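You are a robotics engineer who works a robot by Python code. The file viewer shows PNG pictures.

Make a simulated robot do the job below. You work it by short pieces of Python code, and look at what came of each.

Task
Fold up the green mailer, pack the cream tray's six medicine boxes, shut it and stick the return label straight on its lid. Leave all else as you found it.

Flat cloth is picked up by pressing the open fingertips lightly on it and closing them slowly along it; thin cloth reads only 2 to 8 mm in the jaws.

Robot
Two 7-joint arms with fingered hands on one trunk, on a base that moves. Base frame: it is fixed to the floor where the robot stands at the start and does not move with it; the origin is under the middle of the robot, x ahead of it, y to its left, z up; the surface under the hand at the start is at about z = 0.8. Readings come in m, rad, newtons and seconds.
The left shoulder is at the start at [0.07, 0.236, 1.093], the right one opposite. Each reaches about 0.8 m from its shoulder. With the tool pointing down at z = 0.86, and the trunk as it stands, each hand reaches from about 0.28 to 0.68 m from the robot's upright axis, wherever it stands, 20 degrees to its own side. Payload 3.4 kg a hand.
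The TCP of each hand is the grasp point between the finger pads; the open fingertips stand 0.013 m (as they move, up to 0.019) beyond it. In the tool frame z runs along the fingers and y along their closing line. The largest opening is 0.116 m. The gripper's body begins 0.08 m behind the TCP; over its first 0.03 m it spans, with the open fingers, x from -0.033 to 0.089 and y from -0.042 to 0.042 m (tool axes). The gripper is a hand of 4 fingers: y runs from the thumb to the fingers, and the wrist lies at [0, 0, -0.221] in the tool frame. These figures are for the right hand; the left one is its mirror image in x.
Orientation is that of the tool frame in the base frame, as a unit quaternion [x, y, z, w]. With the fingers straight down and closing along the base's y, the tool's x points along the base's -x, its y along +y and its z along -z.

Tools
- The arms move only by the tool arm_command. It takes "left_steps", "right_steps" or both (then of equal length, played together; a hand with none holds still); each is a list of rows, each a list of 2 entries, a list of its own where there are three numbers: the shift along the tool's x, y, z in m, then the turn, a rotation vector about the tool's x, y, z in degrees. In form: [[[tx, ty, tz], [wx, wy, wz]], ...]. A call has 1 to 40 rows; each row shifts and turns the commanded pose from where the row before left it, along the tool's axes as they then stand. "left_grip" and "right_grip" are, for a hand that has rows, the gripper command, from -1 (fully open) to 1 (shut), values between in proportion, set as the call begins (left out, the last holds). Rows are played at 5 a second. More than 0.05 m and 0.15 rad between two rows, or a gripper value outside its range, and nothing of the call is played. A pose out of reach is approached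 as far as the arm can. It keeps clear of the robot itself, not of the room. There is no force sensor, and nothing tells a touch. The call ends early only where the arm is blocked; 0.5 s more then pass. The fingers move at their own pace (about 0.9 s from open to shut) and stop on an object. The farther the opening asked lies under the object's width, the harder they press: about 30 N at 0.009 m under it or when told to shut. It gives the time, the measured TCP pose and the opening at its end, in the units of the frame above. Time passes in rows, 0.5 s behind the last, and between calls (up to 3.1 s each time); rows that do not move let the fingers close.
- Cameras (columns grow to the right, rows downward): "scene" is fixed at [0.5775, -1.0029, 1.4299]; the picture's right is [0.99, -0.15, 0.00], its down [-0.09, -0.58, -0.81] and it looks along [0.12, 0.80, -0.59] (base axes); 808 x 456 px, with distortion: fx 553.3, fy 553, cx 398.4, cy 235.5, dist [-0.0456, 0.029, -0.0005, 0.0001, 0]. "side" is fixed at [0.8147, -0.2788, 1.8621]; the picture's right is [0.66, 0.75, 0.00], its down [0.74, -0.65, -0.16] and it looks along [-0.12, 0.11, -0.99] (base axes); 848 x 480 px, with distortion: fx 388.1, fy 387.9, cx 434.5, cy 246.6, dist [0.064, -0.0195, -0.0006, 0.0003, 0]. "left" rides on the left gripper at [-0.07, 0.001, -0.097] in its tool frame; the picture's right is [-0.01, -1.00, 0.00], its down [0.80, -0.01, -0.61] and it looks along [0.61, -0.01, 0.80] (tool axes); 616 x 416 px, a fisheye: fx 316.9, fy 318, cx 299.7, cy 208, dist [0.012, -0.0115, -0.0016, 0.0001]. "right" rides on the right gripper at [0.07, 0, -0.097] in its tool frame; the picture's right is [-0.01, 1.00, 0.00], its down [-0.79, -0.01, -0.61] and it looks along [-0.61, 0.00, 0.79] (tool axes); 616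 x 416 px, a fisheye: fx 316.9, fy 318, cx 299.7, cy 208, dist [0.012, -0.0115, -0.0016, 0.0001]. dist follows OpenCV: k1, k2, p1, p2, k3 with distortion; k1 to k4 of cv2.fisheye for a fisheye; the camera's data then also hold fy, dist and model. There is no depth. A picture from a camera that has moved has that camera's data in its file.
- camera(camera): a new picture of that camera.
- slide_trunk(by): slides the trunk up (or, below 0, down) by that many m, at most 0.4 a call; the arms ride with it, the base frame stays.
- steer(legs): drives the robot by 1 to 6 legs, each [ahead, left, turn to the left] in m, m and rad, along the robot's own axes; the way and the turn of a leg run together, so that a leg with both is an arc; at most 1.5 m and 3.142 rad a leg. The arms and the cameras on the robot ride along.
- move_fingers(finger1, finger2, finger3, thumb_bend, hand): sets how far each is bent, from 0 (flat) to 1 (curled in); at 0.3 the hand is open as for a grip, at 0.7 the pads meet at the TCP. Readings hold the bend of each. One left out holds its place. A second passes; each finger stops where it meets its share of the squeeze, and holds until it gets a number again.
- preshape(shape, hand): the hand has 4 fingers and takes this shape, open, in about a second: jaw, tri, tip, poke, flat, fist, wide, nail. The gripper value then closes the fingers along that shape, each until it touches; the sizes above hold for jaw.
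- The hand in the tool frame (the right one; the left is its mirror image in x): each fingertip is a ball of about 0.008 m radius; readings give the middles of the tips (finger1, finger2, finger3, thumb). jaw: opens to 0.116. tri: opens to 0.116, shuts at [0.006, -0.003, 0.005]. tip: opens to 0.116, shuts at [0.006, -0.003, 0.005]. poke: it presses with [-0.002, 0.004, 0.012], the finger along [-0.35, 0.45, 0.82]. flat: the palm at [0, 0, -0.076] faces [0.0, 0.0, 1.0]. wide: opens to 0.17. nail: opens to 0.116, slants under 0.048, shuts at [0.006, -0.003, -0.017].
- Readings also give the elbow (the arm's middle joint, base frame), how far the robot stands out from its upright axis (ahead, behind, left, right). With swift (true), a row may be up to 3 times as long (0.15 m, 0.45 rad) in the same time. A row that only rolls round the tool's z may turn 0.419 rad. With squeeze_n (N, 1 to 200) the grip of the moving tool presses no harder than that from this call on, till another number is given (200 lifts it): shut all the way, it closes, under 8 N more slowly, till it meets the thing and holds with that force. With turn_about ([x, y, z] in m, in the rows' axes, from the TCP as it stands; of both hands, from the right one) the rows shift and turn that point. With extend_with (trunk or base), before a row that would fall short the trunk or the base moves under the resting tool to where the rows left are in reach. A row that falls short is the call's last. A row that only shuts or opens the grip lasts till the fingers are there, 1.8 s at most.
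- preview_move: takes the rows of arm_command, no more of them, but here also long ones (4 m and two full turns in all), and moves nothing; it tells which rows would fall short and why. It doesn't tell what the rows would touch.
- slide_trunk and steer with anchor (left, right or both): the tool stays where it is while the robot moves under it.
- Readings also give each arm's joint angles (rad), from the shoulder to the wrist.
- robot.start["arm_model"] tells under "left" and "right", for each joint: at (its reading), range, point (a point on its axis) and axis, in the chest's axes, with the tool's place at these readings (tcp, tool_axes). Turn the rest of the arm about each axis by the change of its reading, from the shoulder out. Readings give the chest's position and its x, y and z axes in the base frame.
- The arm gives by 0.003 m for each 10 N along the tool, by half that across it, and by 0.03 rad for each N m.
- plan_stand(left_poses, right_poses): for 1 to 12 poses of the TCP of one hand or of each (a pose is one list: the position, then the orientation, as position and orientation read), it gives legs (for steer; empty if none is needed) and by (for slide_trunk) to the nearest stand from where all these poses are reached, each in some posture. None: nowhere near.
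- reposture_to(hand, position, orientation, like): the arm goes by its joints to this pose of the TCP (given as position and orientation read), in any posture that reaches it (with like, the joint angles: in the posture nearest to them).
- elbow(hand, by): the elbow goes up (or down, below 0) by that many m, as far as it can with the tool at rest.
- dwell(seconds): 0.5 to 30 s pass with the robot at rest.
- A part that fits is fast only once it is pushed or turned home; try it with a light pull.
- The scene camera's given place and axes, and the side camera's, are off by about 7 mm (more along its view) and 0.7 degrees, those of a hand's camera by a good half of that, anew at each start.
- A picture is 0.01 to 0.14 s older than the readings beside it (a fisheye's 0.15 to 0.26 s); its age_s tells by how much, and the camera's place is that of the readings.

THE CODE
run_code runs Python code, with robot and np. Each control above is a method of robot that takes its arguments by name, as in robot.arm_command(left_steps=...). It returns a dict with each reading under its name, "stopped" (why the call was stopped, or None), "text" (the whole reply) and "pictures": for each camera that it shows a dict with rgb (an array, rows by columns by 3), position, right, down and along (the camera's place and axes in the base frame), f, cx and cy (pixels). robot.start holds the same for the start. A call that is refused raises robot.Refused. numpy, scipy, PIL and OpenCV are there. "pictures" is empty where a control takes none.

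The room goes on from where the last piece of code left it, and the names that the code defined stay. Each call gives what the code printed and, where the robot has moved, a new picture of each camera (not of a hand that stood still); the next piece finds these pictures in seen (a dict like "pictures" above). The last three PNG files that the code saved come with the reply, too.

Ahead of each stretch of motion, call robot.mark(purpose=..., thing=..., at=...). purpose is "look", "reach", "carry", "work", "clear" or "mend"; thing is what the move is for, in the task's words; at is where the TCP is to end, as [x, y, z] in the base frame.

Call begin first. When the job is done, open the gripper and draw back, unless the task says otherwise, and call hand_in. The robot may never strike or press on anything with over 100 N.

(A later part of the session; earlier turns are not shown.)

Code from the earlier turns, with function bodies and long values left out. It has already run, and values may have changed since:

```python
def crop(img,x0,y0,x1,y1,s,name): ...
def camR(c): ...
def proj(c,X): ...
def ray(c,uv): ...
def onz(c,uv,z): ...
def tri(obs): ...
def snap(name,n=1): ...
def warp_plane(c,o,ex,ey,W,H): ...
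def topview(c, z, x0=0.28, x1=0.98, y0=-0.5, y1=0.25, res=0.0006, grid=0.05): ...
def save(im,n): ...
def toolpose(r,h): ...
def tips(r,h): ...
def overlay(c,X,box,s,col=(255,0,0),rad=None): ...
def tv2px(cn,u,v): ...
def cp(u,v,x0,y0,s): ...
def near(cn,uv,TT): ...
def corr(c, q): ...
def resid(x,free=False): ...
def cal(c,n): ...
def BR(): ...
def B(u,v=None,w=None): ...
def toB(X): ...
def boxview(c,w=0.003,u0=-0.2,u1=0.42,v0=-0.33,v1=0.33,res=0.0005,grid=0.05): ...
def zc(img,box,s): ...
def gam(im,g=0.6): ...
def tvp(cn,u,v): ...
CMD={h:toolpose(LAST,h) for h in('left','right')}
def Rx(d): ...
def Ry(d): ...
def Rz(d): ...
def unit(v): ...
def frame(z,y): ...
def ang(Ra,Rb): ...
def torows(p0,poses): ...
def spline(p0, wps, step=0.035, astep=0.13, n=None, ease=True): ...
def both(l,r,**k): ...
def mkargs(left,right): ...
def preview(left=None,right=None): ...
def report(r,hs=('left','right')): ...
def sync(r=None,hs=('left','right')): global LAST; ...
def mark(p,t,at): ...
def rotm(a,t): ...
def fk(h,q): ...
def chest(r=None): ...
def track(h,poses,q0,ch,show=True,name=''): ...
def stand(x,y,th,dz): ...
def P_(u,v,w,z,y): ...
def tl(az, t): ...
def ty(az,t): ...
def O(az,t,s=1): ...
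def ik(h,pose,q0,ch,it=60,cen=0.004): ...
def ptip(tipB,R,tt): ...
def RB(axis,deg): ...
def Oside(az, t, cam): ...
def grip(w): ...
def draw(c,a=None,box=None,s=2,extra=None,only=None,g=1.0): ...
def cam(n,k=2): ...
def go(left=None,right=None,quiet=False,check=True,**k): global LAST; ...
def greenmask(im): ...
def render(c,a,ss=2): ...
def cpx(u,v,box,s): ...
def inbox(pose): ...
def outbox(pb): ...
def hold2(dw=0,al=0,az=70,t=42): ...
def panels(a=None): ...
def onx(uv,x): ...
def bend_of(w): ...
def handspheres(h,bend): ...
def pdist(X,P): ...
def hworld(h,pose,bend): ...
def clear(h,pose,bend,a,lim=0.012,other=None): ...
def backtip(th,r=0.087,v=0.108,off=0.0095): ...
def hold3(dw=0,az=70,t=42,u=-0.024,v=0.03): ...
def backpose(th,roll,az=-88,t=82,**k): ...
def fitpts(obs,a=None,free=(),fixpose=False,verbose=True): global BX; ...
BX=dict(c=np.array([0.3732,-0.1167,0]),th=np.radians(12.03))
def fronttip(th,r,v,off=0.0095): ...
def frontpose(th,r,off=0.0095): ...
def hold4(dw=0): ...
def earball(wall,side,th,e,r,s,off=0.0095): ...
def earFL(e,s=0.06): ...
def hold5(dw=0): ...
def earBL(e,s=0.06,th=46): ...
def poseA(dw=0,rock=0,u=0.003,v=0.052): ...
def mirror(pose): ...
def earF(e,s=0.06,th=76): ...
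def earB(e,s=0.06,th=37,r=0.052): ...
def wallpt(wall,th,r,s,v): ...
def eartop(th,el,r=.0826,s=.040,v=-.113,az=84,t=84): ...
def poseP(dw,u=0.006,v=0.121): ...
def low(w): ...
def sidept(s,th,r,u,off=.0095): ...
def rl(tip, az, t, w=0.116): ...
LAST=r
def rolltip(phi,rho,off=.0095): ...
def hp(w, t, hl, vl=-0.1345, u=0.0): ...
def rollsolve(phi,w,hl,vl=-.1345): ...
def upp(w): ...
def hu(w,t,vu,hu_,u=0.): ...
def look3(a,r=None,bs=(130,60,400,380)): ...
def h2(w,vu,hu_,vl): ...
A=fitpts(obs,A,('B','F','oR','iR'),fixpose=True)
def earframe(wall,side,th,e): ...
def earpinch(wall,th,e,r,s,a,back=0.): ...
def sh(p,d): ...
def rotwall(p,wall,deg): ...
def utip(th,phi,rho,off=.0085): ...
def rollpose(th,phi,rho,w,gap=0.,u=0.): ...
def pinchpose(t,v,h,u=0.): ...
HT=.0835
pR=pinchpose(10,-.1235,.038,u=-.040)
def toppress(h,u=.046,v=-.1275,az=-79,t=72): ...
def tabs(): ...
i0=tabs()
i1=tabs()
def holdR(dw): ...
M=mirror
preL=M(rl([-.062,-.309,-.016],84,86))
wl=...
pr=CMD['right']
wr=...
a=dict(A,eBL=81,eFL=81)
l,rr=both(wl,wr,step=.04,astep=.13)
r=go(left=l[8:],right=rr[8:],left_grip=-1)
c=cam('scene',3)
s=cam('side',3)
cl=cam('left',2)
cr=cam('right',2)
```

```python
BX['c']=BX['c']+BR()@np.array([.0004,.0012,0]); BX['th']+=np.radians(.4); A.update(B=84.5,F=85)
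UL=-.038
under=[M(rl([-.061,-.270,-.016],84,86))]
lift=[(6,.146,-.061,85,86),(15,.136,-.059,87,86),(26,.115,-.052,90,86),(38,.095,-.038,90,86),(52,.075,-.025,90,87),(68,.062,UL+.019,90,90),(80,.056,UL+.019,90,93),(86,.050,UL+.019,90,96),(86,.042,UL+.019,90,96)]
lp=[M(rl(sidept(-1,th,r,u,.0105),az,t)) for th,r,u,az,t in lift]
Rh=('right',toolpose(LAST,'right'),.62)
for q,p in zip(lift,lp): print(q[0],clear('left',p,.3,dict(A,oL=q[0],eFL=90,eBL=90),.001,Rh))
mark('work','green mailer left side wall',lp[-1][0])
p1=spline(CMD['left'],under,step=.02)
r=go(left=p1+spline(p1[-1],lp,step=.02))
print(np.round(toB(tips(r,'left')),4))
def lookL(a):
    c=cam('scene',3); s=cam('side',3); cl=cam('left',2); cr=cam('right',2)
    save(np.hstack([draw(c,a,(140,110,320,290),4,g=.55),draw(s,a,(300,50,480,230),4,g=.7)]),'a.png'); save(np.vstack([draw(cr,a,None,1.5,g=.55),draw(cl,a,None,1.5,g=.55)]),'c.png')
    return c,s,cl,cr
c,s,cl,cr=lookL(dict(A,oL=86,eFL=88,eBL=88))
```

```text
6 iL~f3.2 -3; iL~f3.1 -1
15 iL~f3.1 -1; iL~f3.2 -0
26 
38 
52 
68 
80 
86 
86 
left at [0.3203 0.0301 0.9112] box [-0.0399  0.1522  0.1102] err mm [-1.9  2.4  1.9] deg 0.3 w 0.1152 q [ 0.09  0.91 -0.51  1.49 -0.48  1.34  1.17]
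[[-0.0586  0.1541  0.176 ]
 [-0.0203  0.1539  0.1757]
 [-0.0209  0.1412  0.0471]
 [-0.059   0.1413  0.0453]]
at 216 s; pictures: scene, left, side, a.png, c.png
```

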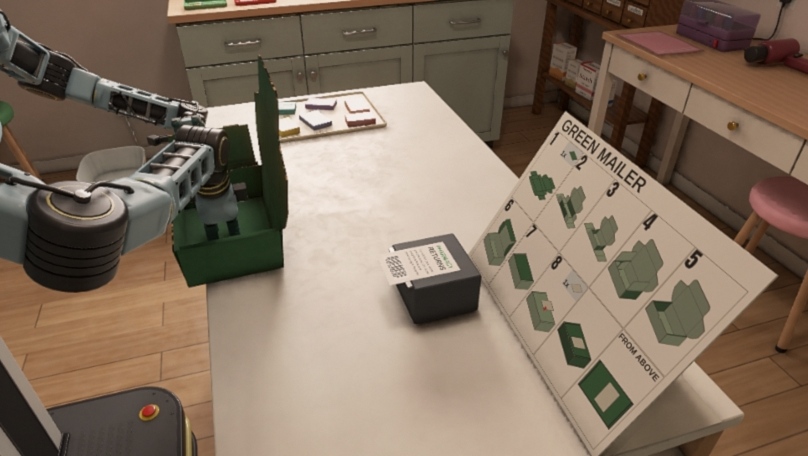

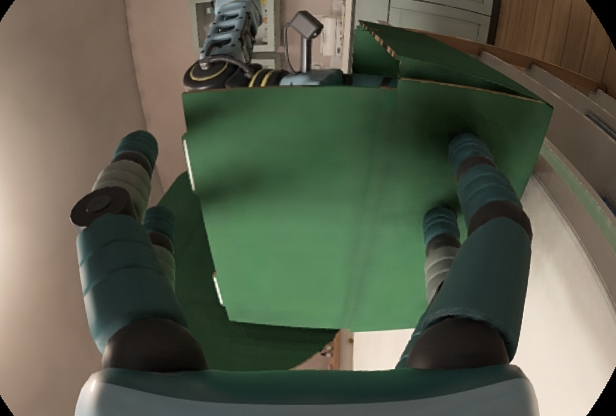

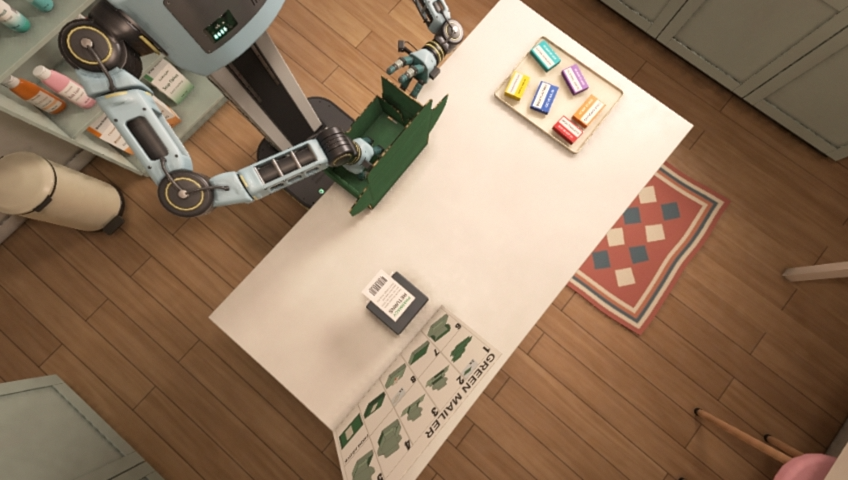

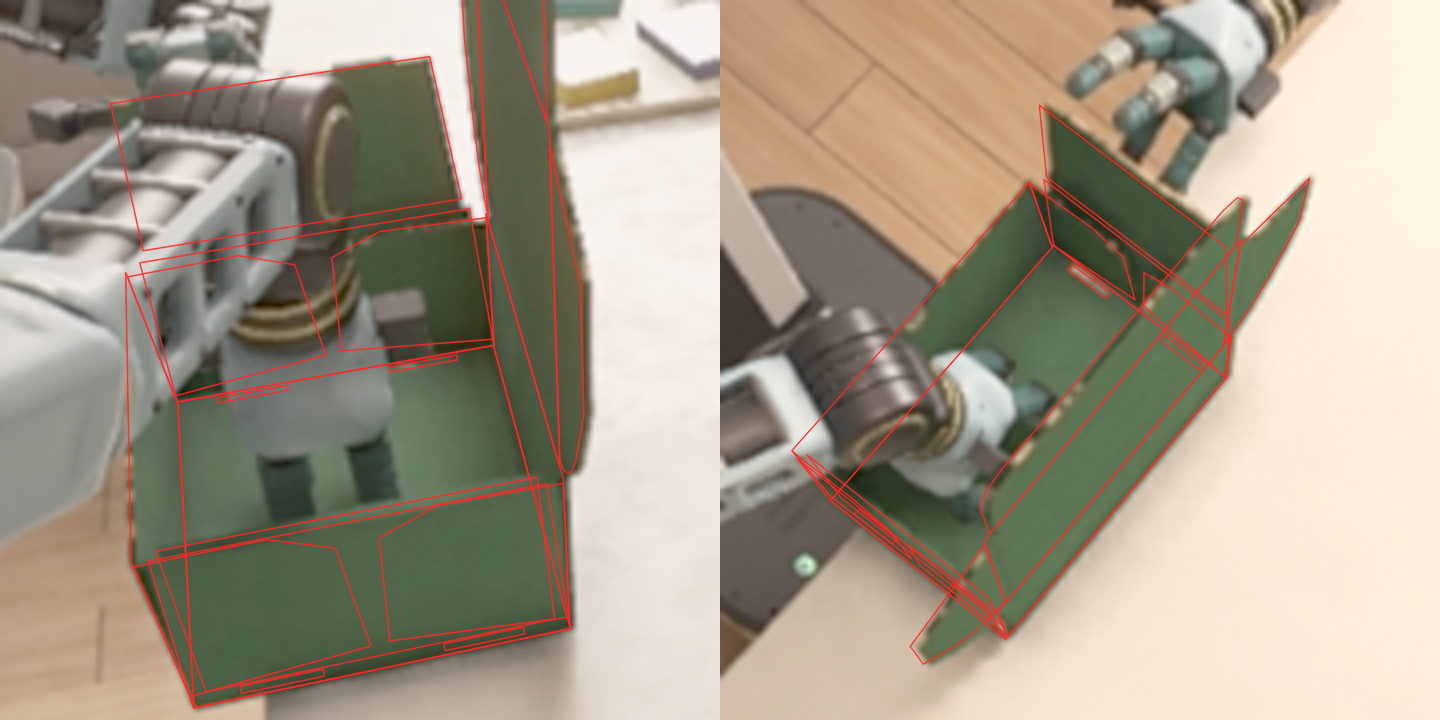

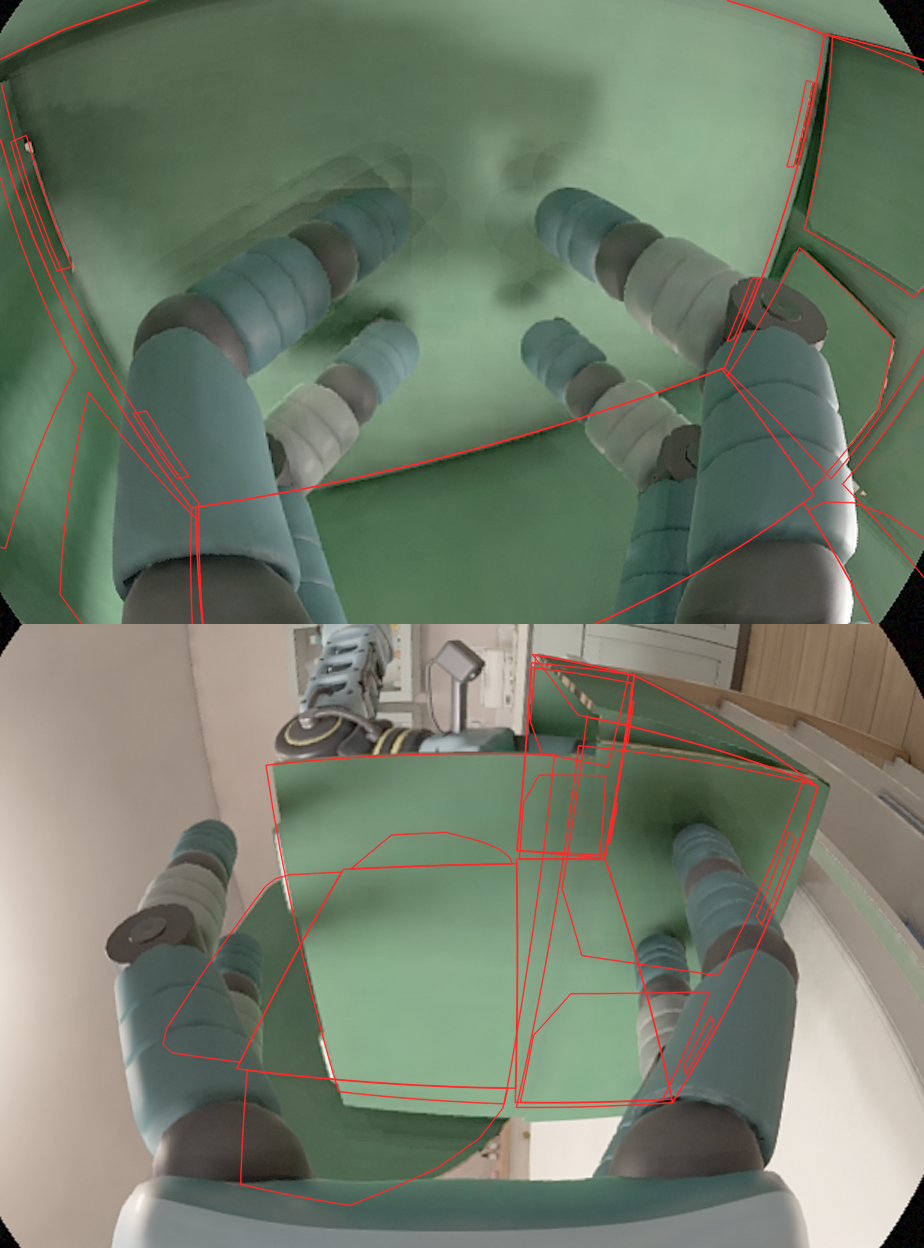

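```python
def ML(p,dv=-.0015): return sh(M(p),[0,dv,0])
seq=[(87,0,.055),(87,20,.054),(88,45,.052),(88,60,.050),(88,76,.049),(88,92,.048),(88,108,.047)]
wp=[ML(rollpose(*q,.06,u=UL)) for q in seq]+[ML(hu(.06,24,-.080,.063,UL))]
p0=[sh(CMD['left'],[0,0,-.006]),sh(CMD['left'],[0,0,-.009])]
print([clear('left',p,bend_of(.06),dict(A,oL=q[0],iL=q[1],eFL=90,eBL=90),.0,Rh) for q,p in zip(seq,wp)])
mark('work','green mailer left inner wall',B(UL,.1225,.04))
r=go(left=p0+spline(p0[-1],wp,step=.018,astep=.11),left_grip=grip(.06))
err=(toolpose(r,'left')[0]-CMD['left'][0])@BR()
if err[2]<.004:
    p0=CMD['left']
    r=go(left=[p0]+spline(p0,[ML(hu(.032,10,-.099,.044,UL))],n=3),left_grip=grip(.032))
print(np.round(toB(tips(r,'left')),4))
c,s,cl,cr=lookL(dict(A,oL=88,iL=158,eFL=90,eBL=90))
```

```text
['iL~f1.tip -1; iL~f2.tip -1', 'iL~f1.tip -1; iL~f2.tip -1', 'iL~f1.tip -0; iL~f2.tip -0', '', '', '', '']
left at [ 0.3272 -0.0049  0.855 ] box [-0.0392  0.1165  0.054 ] err mm [-1.2  1.3  1.9] deg 0.4 w 0.0609 q [ 0.66  1.01 -0.99  2.07 -1.81  1.24  2.47]
left at [3.266e-01 8.000e-04 8.472e-01] box [-0.0388  0.1223  0.0462] err mm [-0.8  0.3  1.4] deg 0.2 w 0.0286 q [ 0.76  0.88 -1.09  2.06 -1.99  1.48  2.62]
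[[-0.0576  0.1016  0.0476]
 [-0.0197  0.1011  0.0476]
 [-0.02    0.1365  0.0411]
 [-0.0563  0.1391  0.04  ]]
at 222 s; pictures: scene, left, side, a.png, c.png
```

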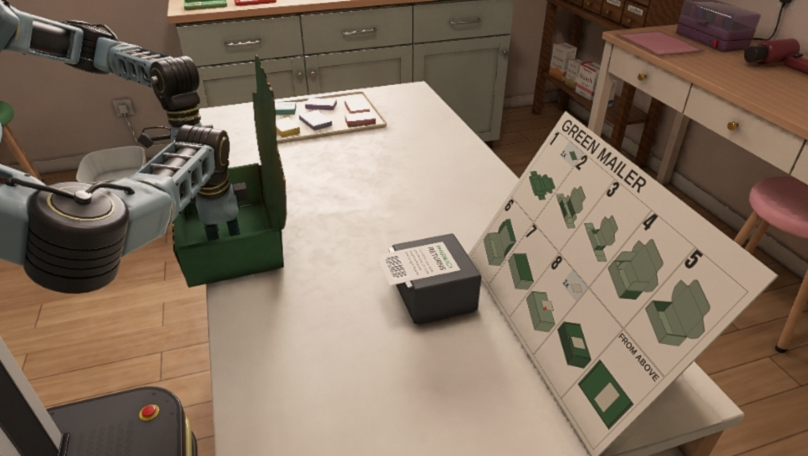

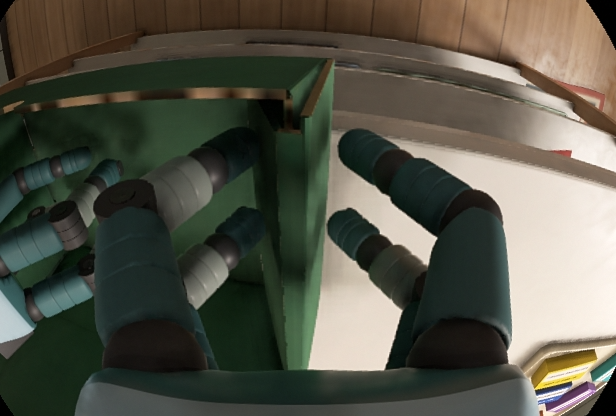

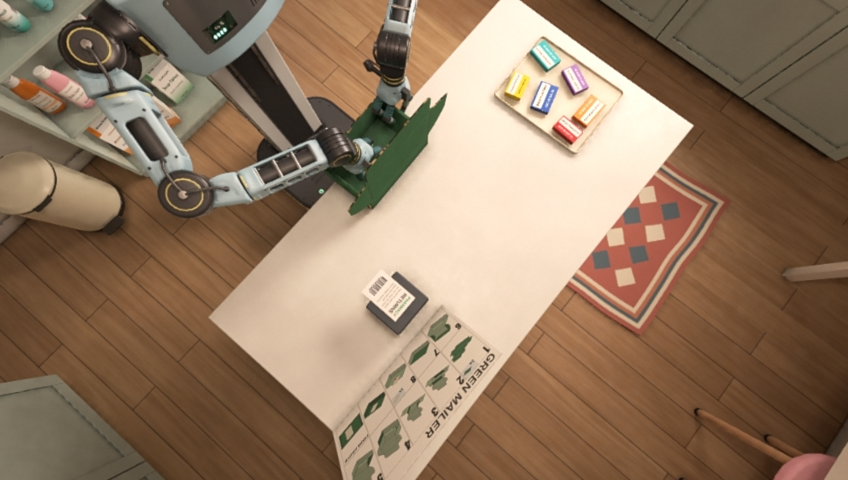

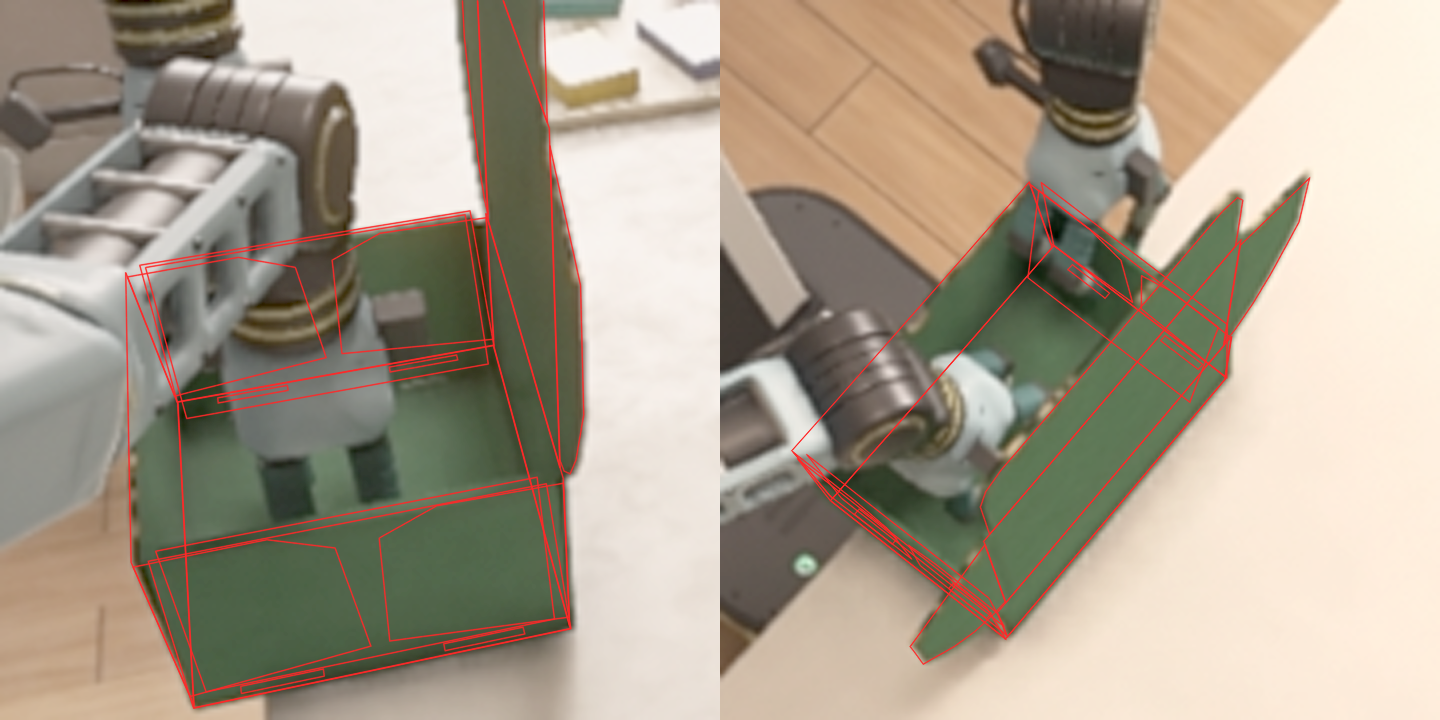

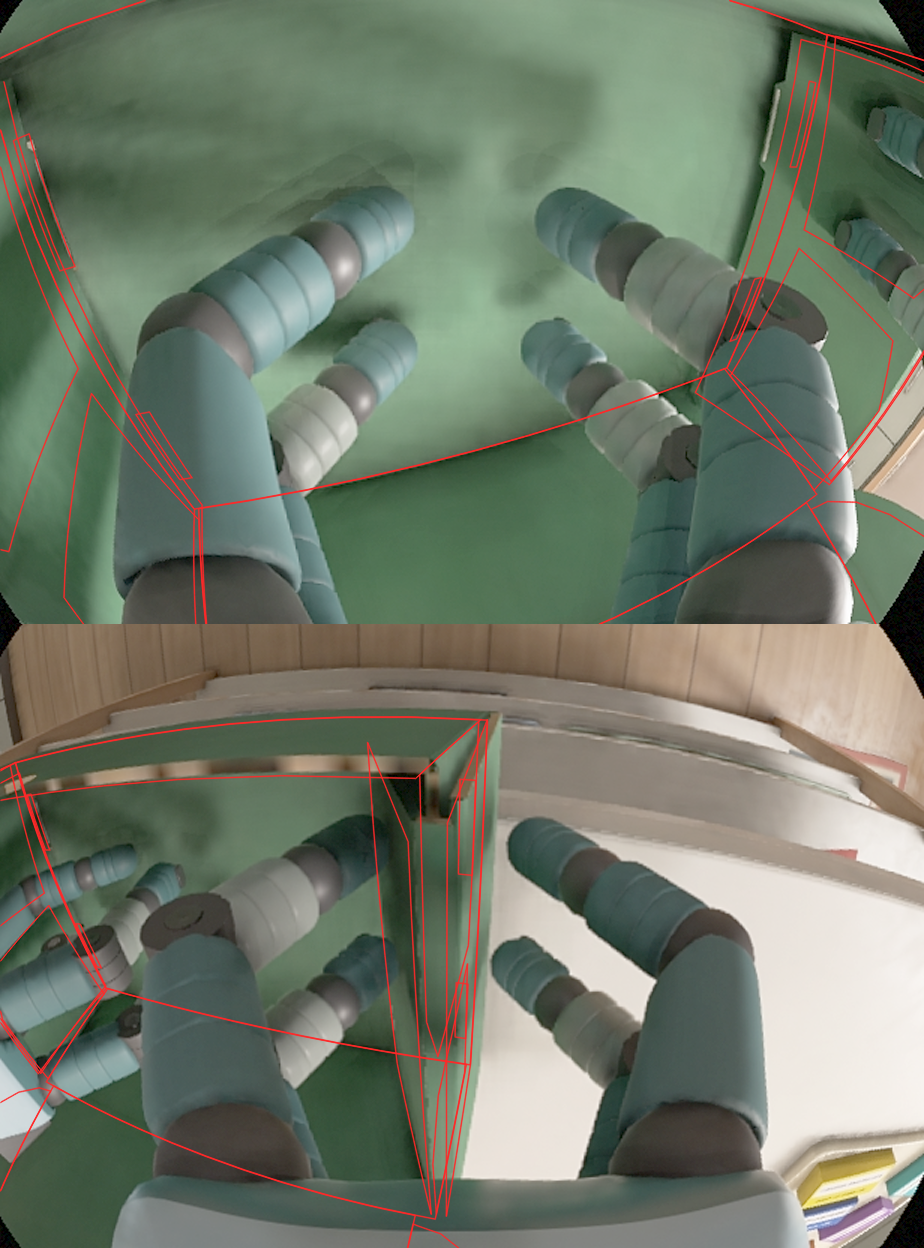

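```python
A.update(oL=90,iL=180,eFL=90,eBL=90)
pL=ML(pinchpose(10,-.1235,.038,u=-.040),0)
mark('work','green mailer left tabs',pL[0])
r=go(left=[pL],left_grip=1,squeeze_n=10)
print(np.round(toB(tips(r,'left')),4))
def topR(h,**k): return sh(M(toppress(h,**k)),[0,-.002,0])
pr=CMD['right']
wr=[sh(pr,[.003,0,.03]),(B(.015,.02,.095),O(86,42,1)),topR(HT+.032,v=-.10),topR(HT+.017)]
rr=spline(pr,wr,step=.035,astep=.14)
Lh=('left',toolpose(r,'left'),.68)
print([clear('right',p,.7,A,.006,Lh) for p in rr])
mark('reach','green mailer left wall top',wr[-1][0])
r=go(right=rr,right_grip=grip(.002),squeeze_n=200)
print(np.round(toB(tips(r,'right')),4),r['left_width'])
def tabsL():
    cl=cam('left',3); cr=cam('right',4)
    return np.vstack([draw(cr,None,(10,0,150,230),4,g=.5),draw(cl,None,(210,70,350,170),4,g=.45)])
save(tabsL(),'a.png'); save(draw(cam('right',1),None,None,2,g=.55),'b.png')
```

```text
left at [0.323  0.0025 0.8448] box [-0.0421  0.1246  0.0438] err mm [-2.1  0.5  2.8] deg 0.2 w 0.0181 q [ 0.75  0.89 -1.09  2.06 -2.    1.47  2.62]
[[-0.061   0.0985  0.0426]
 [-0.0239  0.0975  0.0437]
 [-0.0229  0.1362  0.0361]
 [-0.0596  0.1368  0.037 ]]
['', '', '', '', '', 'HAND f1.tip~f2.0 37', 'HAND f1.tip~f2.0 34', 'HAND f4.tip~f2.0 31', 'HAND f1.2~palm 29', 'HAND f4.1~f2.0 24', 'HAND f1.1~block 19']
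right at [0.4088 0.0178 0.908 ] box [0.0451 0.1245 0.107 ] err mm [-0.4  1.5 -1.7] deg 0.4 w 0.0 q [ 0.77  0.36 -1.2   1.51 -1.41  0.48  2.17]
[[0.0273 0.1342 0.1123]
 [0.0648 0.1278 0.1095]
 [0.0643 0.1241 0.1003]
 [0.0273 0.1301 0.1037]] 0.0157
at 226 s; pictures: scene, right, left, side, a.png, b.png
```

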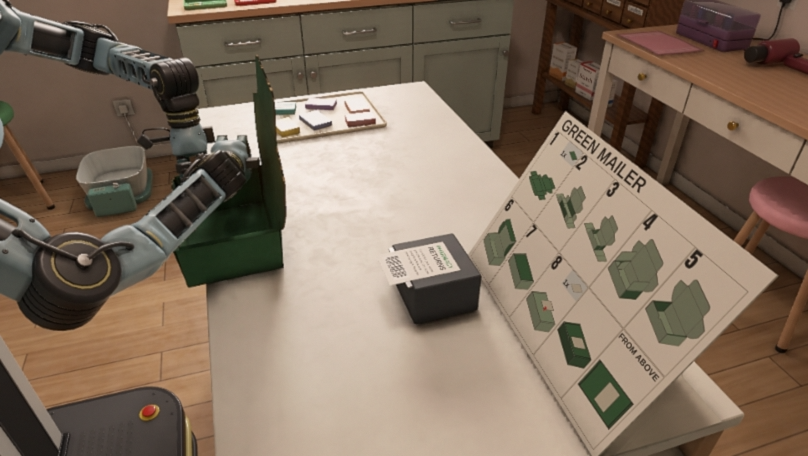

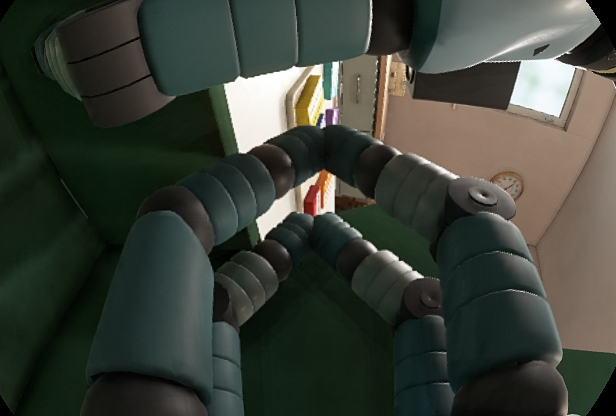

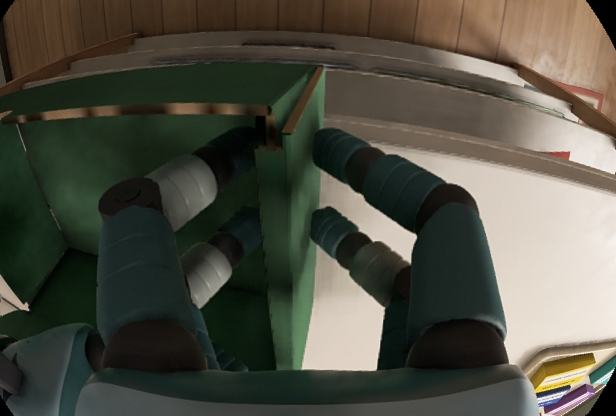

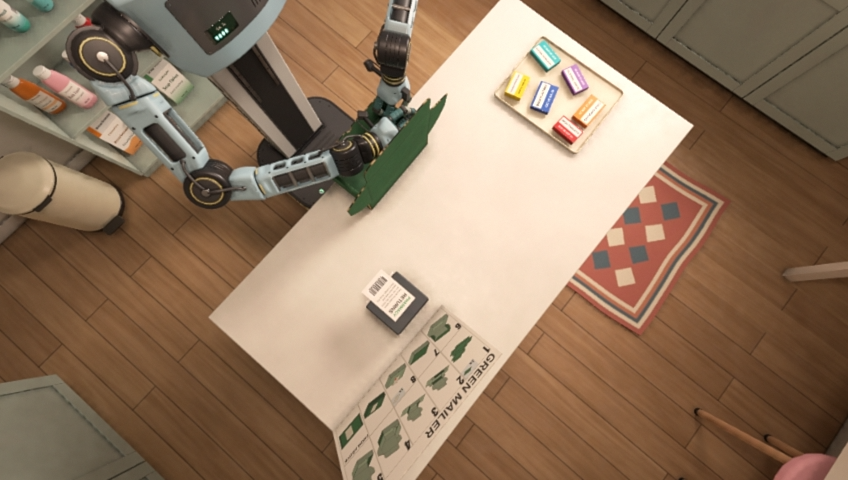

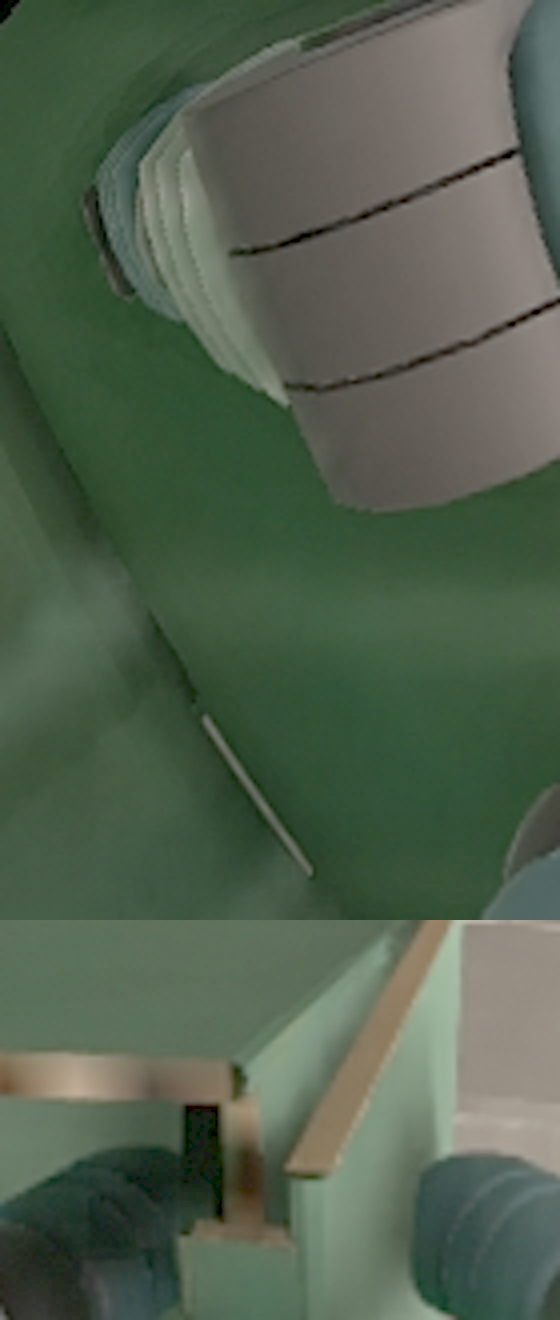

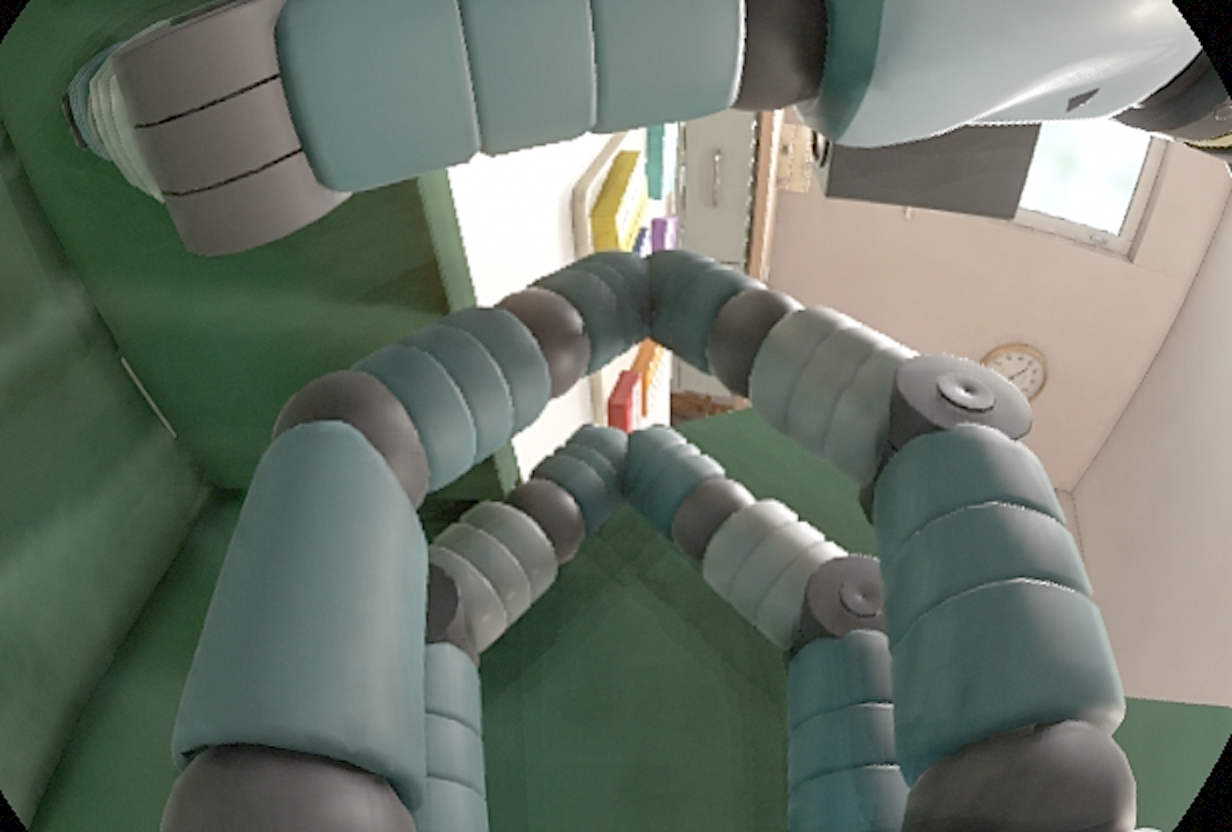

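```python
print(np.round(toB(tips(r,'left')),4),r['left_bend'],r['left_fingertips'])
mark('work','green mailer left tabs',pL[0])
p1=ML(pinchpose(16,-.1245,.041,u=-.040),0)
r=go(left=[p1,p1,p1],left_grip=1,squeeze_n=22)
print(np.round(toB(tips(r,'left')),4),r['left_bend'])
save(tabsL(),'a.png')
```

```text
[[-0.0594  0.1011  0.0429]
 [-0.0216  0.1016  0.0435]
 [-0.0212  0.1324  0.0372]
 [-0.0582  0.1332  0.0396]] [0.6, 0.61, 0.69, 0.68] [[-0.019, 0.0227, 0.0045], [0.0188, 0.0224, 0.0037], [0.0192, -0.0091, 0.0045], [-0.0178, -0.0094, 0.0021]]
left at [0.3239 0.0042 0.8455] box [-0.0409  0.1261  0.0445] err mm [-0.9  0.8  0.6] deg 0.1 w 0.0113 q [ 0.71  0.97 -1.04  2.08 -1.92  1.37  2.56]
[[-0.06    0.1099  0.0465]
 [-0.0219  0.1104  0.0462]
 [-0.0223  0.1281  0.0415]
 [-0.0588  0.1293  0.0419]] [0.65, 0.65, 0.73, 0.78]
at 227 s; pictures: scene, left, side, a.png
```

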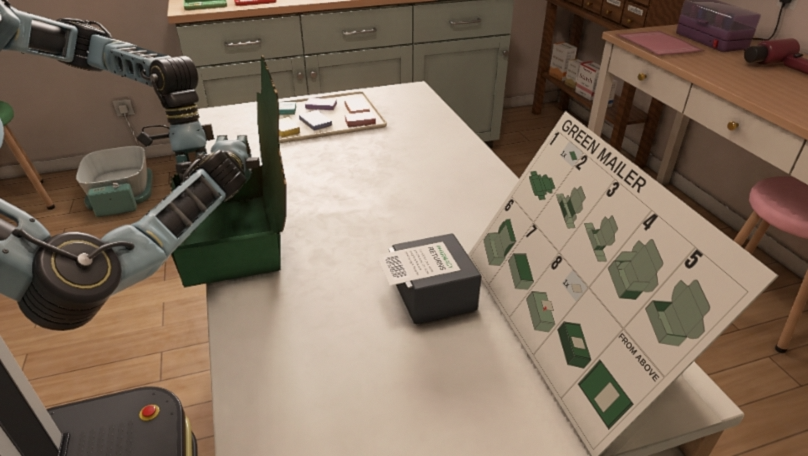

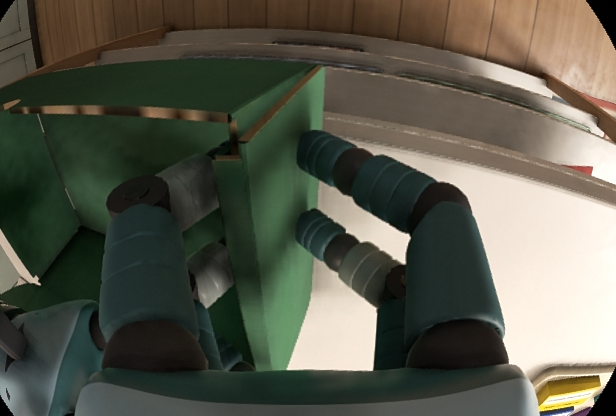

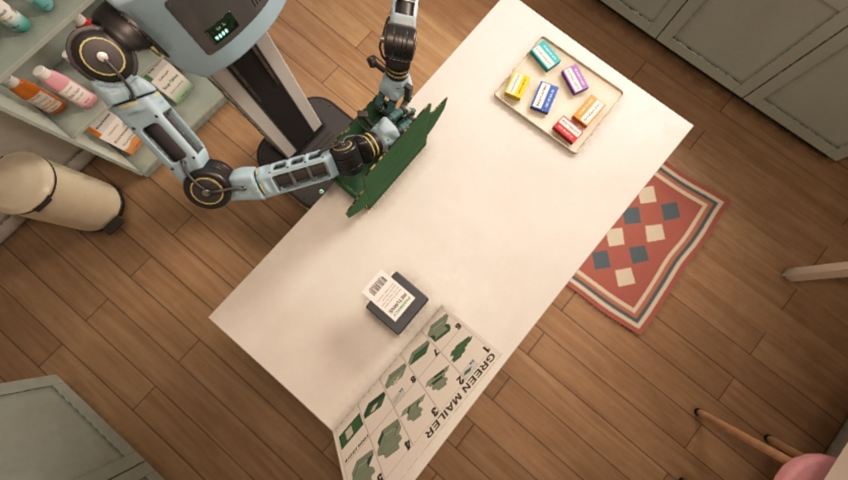

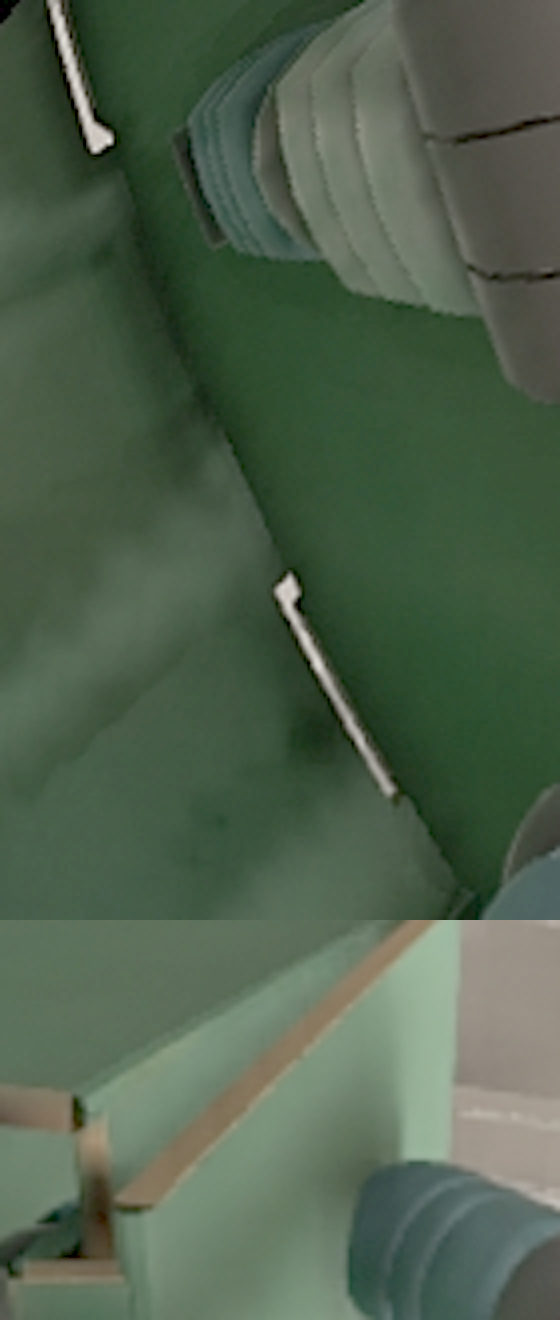

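```python
mark('work','green mailer left tabs',topR(HT+.001)[0])
p2=ML(pinchpose(13,-.1245,.0345,u=-.040),0)
r=go(left=spline(CMD['left'],[p2],n=3),left_grip=1,squeeze_n=10)
i0=tabsL()
r=go(right=[topR(HT+h) for h in(.012,.008,.005,.003,.001)])
print(np.round(toB(tips(r,'left')),4),np.round(toB(tips(r,'right')),4))
i1=tabsL(); save(np.hstack([i0,i1]),'a.png')
c=cam('scene',3); s=cam('side',3)
save(np.hstack([draw(c,A,(140,110,320,300),4,g=.55),draw(s,A,(300,50,480,240),4,g=.7)]),'b.png')
```

```text
left at [0.3226 0.0041 0.8419] box [-0.0422  0.1262  0.0409] err mm [-2.2  1.   3.5] deg 0.4 w 0.01 q [ 0.72  0.93 -1.06  2.07 -1.97  1.41  2.59]
right at [0.4095 0.0154 0.8983] box [0.0454 0.122  0.0973] err mm [-0.2 -1.   4.6] deg 0.5 w 0.0 q [ 0.74  0.34 -1.19  1.47 -1.38  0.48  2.1 ]
[[-0.0615  0.11    0.0419]
 [-0.0229  0.1084  0.0424]
 [-0.0235  0.1294  0.0383]
 [-0.06    0.1306  0.0367]] [[0.0277 0.132  0.1034]
 [0.0649 0.1244 0.1007]
 [0.0648 0.1216 0.0919]
 [0.0268 0.1274 0.0953]]
at 230 s; pictures: scene, right, left, side, a.png, b.png
```

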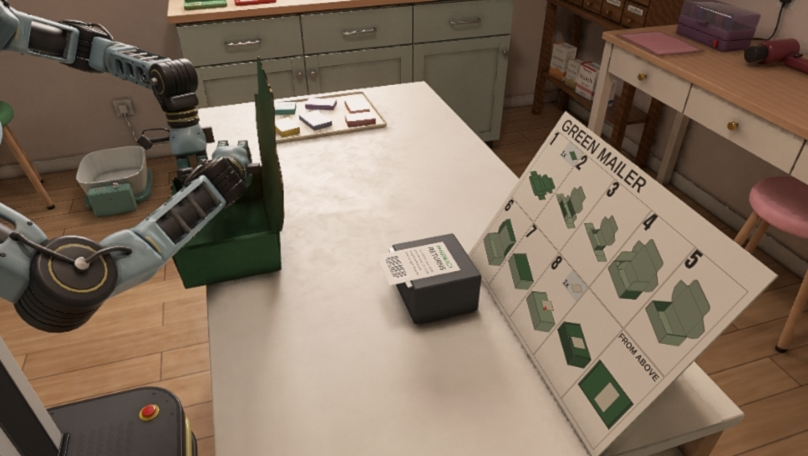

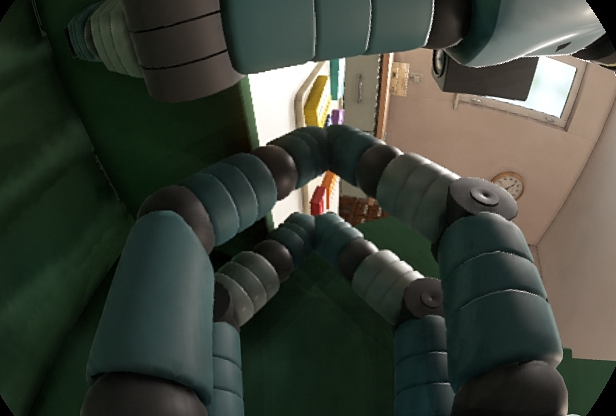

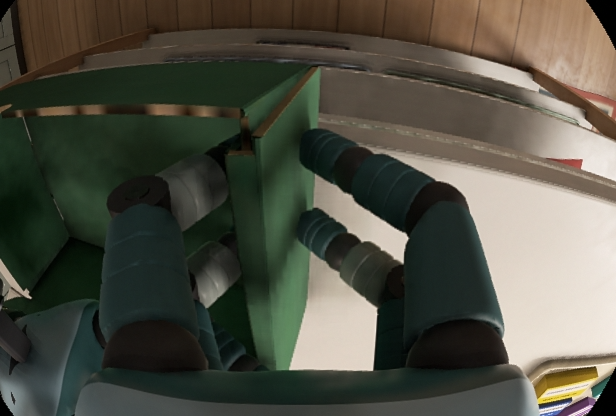

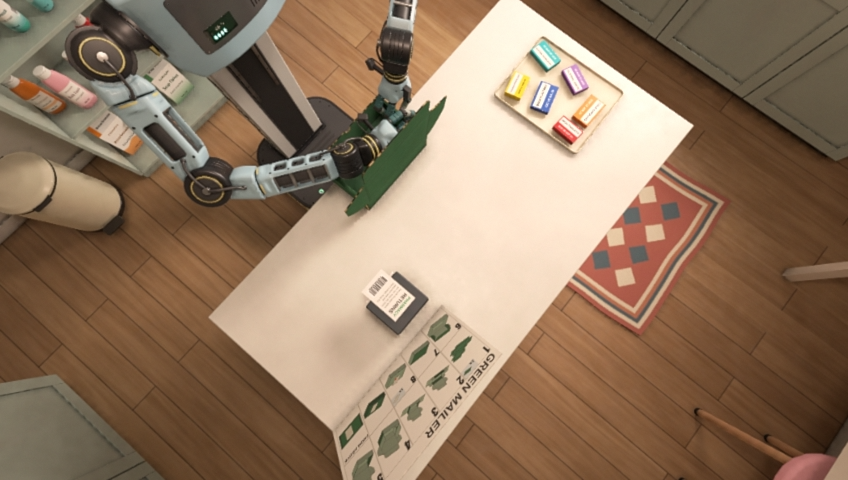

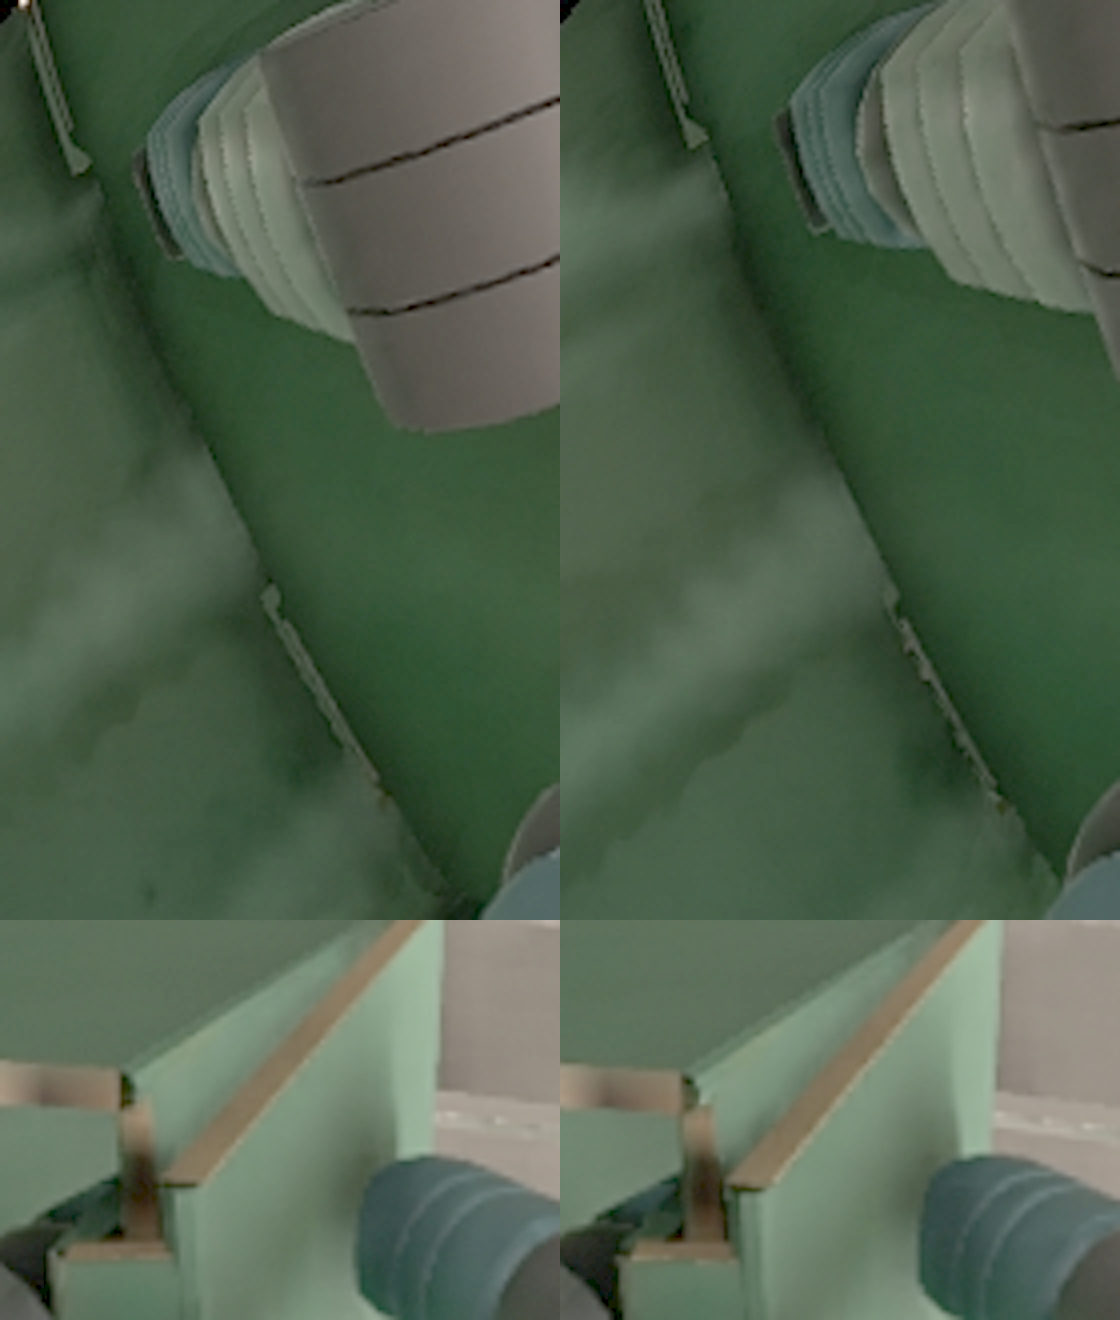

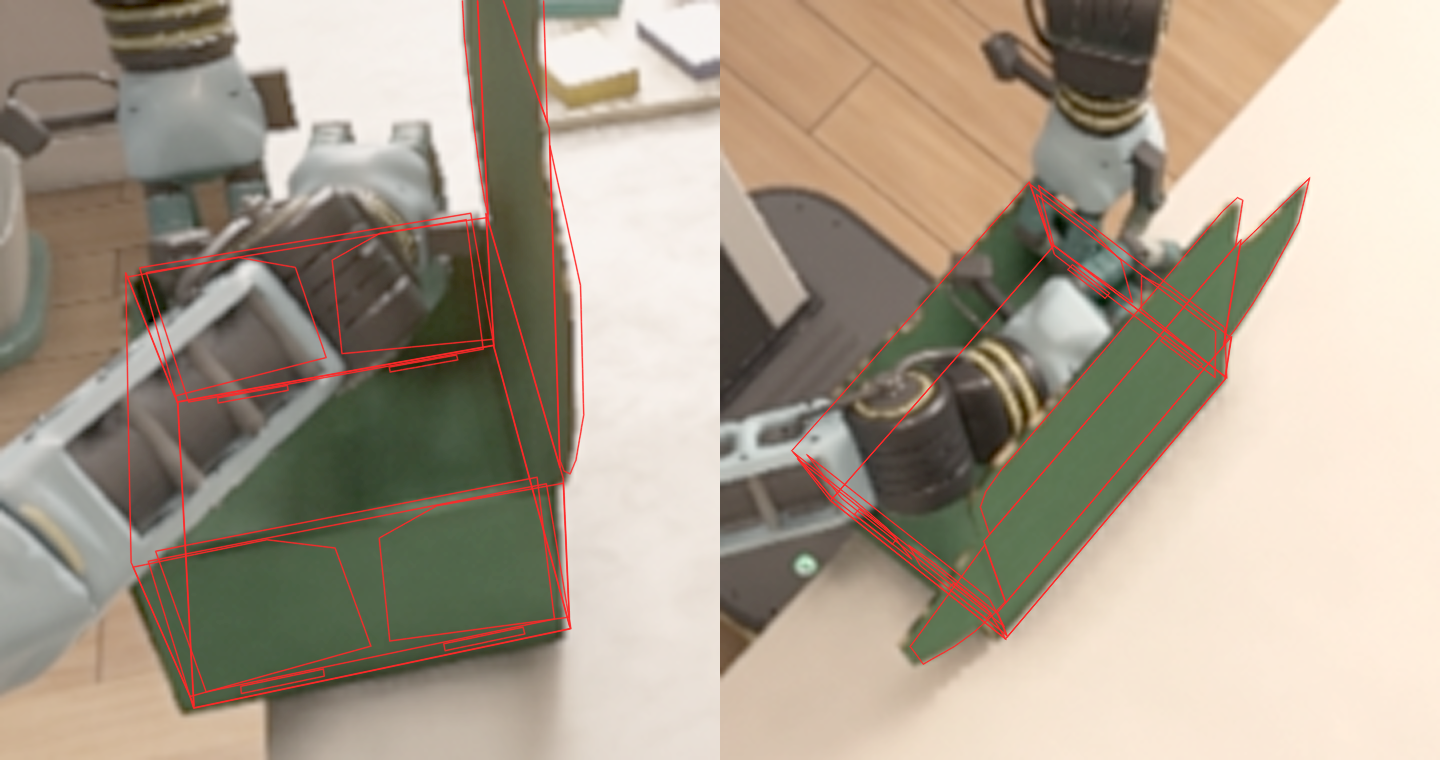

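```python
mark('work','green mailer left tabs',topR(HT+.02)[0])
p3=ML(pinchpose(11,-.121,.039,u=-.040),0)
r=go(left=[p3,p3],left_grip=grip(.028),squeeze_n=200)
i0=tabsL()
r=go(right=[topR(HT+h) for h in(.006,.011,.016,.02,.02)])
print(np.round(toB(tips(r,'left')),4))
i1=tabsL(); save(np.hstack([i0,i1]),'a.png')
c=cam('scene',3); s=cam('side',3)
save(np.hstack([draw(c,A,(140,110,320,300),4,g=.55),draw(s,A,(300,50,480,240),4,g=.7)]),'b.png')
save(draw(cam('left',2),A,None,2,g=.55),'c.png')
```

```text
left at [3.233e-01 5.000e-04 8.442e-01] box [-0.0421  0.1225  0.0432] err mm [-2.1  1.   1.3] deg 0.4 w 0.0293 q [ 0.74  0.9  -1.08  2.07 -1.99  1.45  2.62]
right at [0.4081 0.0165 0.9112] box [0.0442 0.1233 0.1102] err mm [-1.3  0.4 -1.5] deg 0.2 w 0.0 q [ 0.78  0.36 -1.21  1.52 -1.42  0.47  2.19]
[[-0.0606  0.0992  0.0404]
 [-0.0229  0.0996  0.0407]
 [-0.0227  0.1425  0.0339]
 [-0.0599  0.1431  0.0338]]
at 233 s; pictures: scene, right, left, side, a.png, b.png, c.png
```

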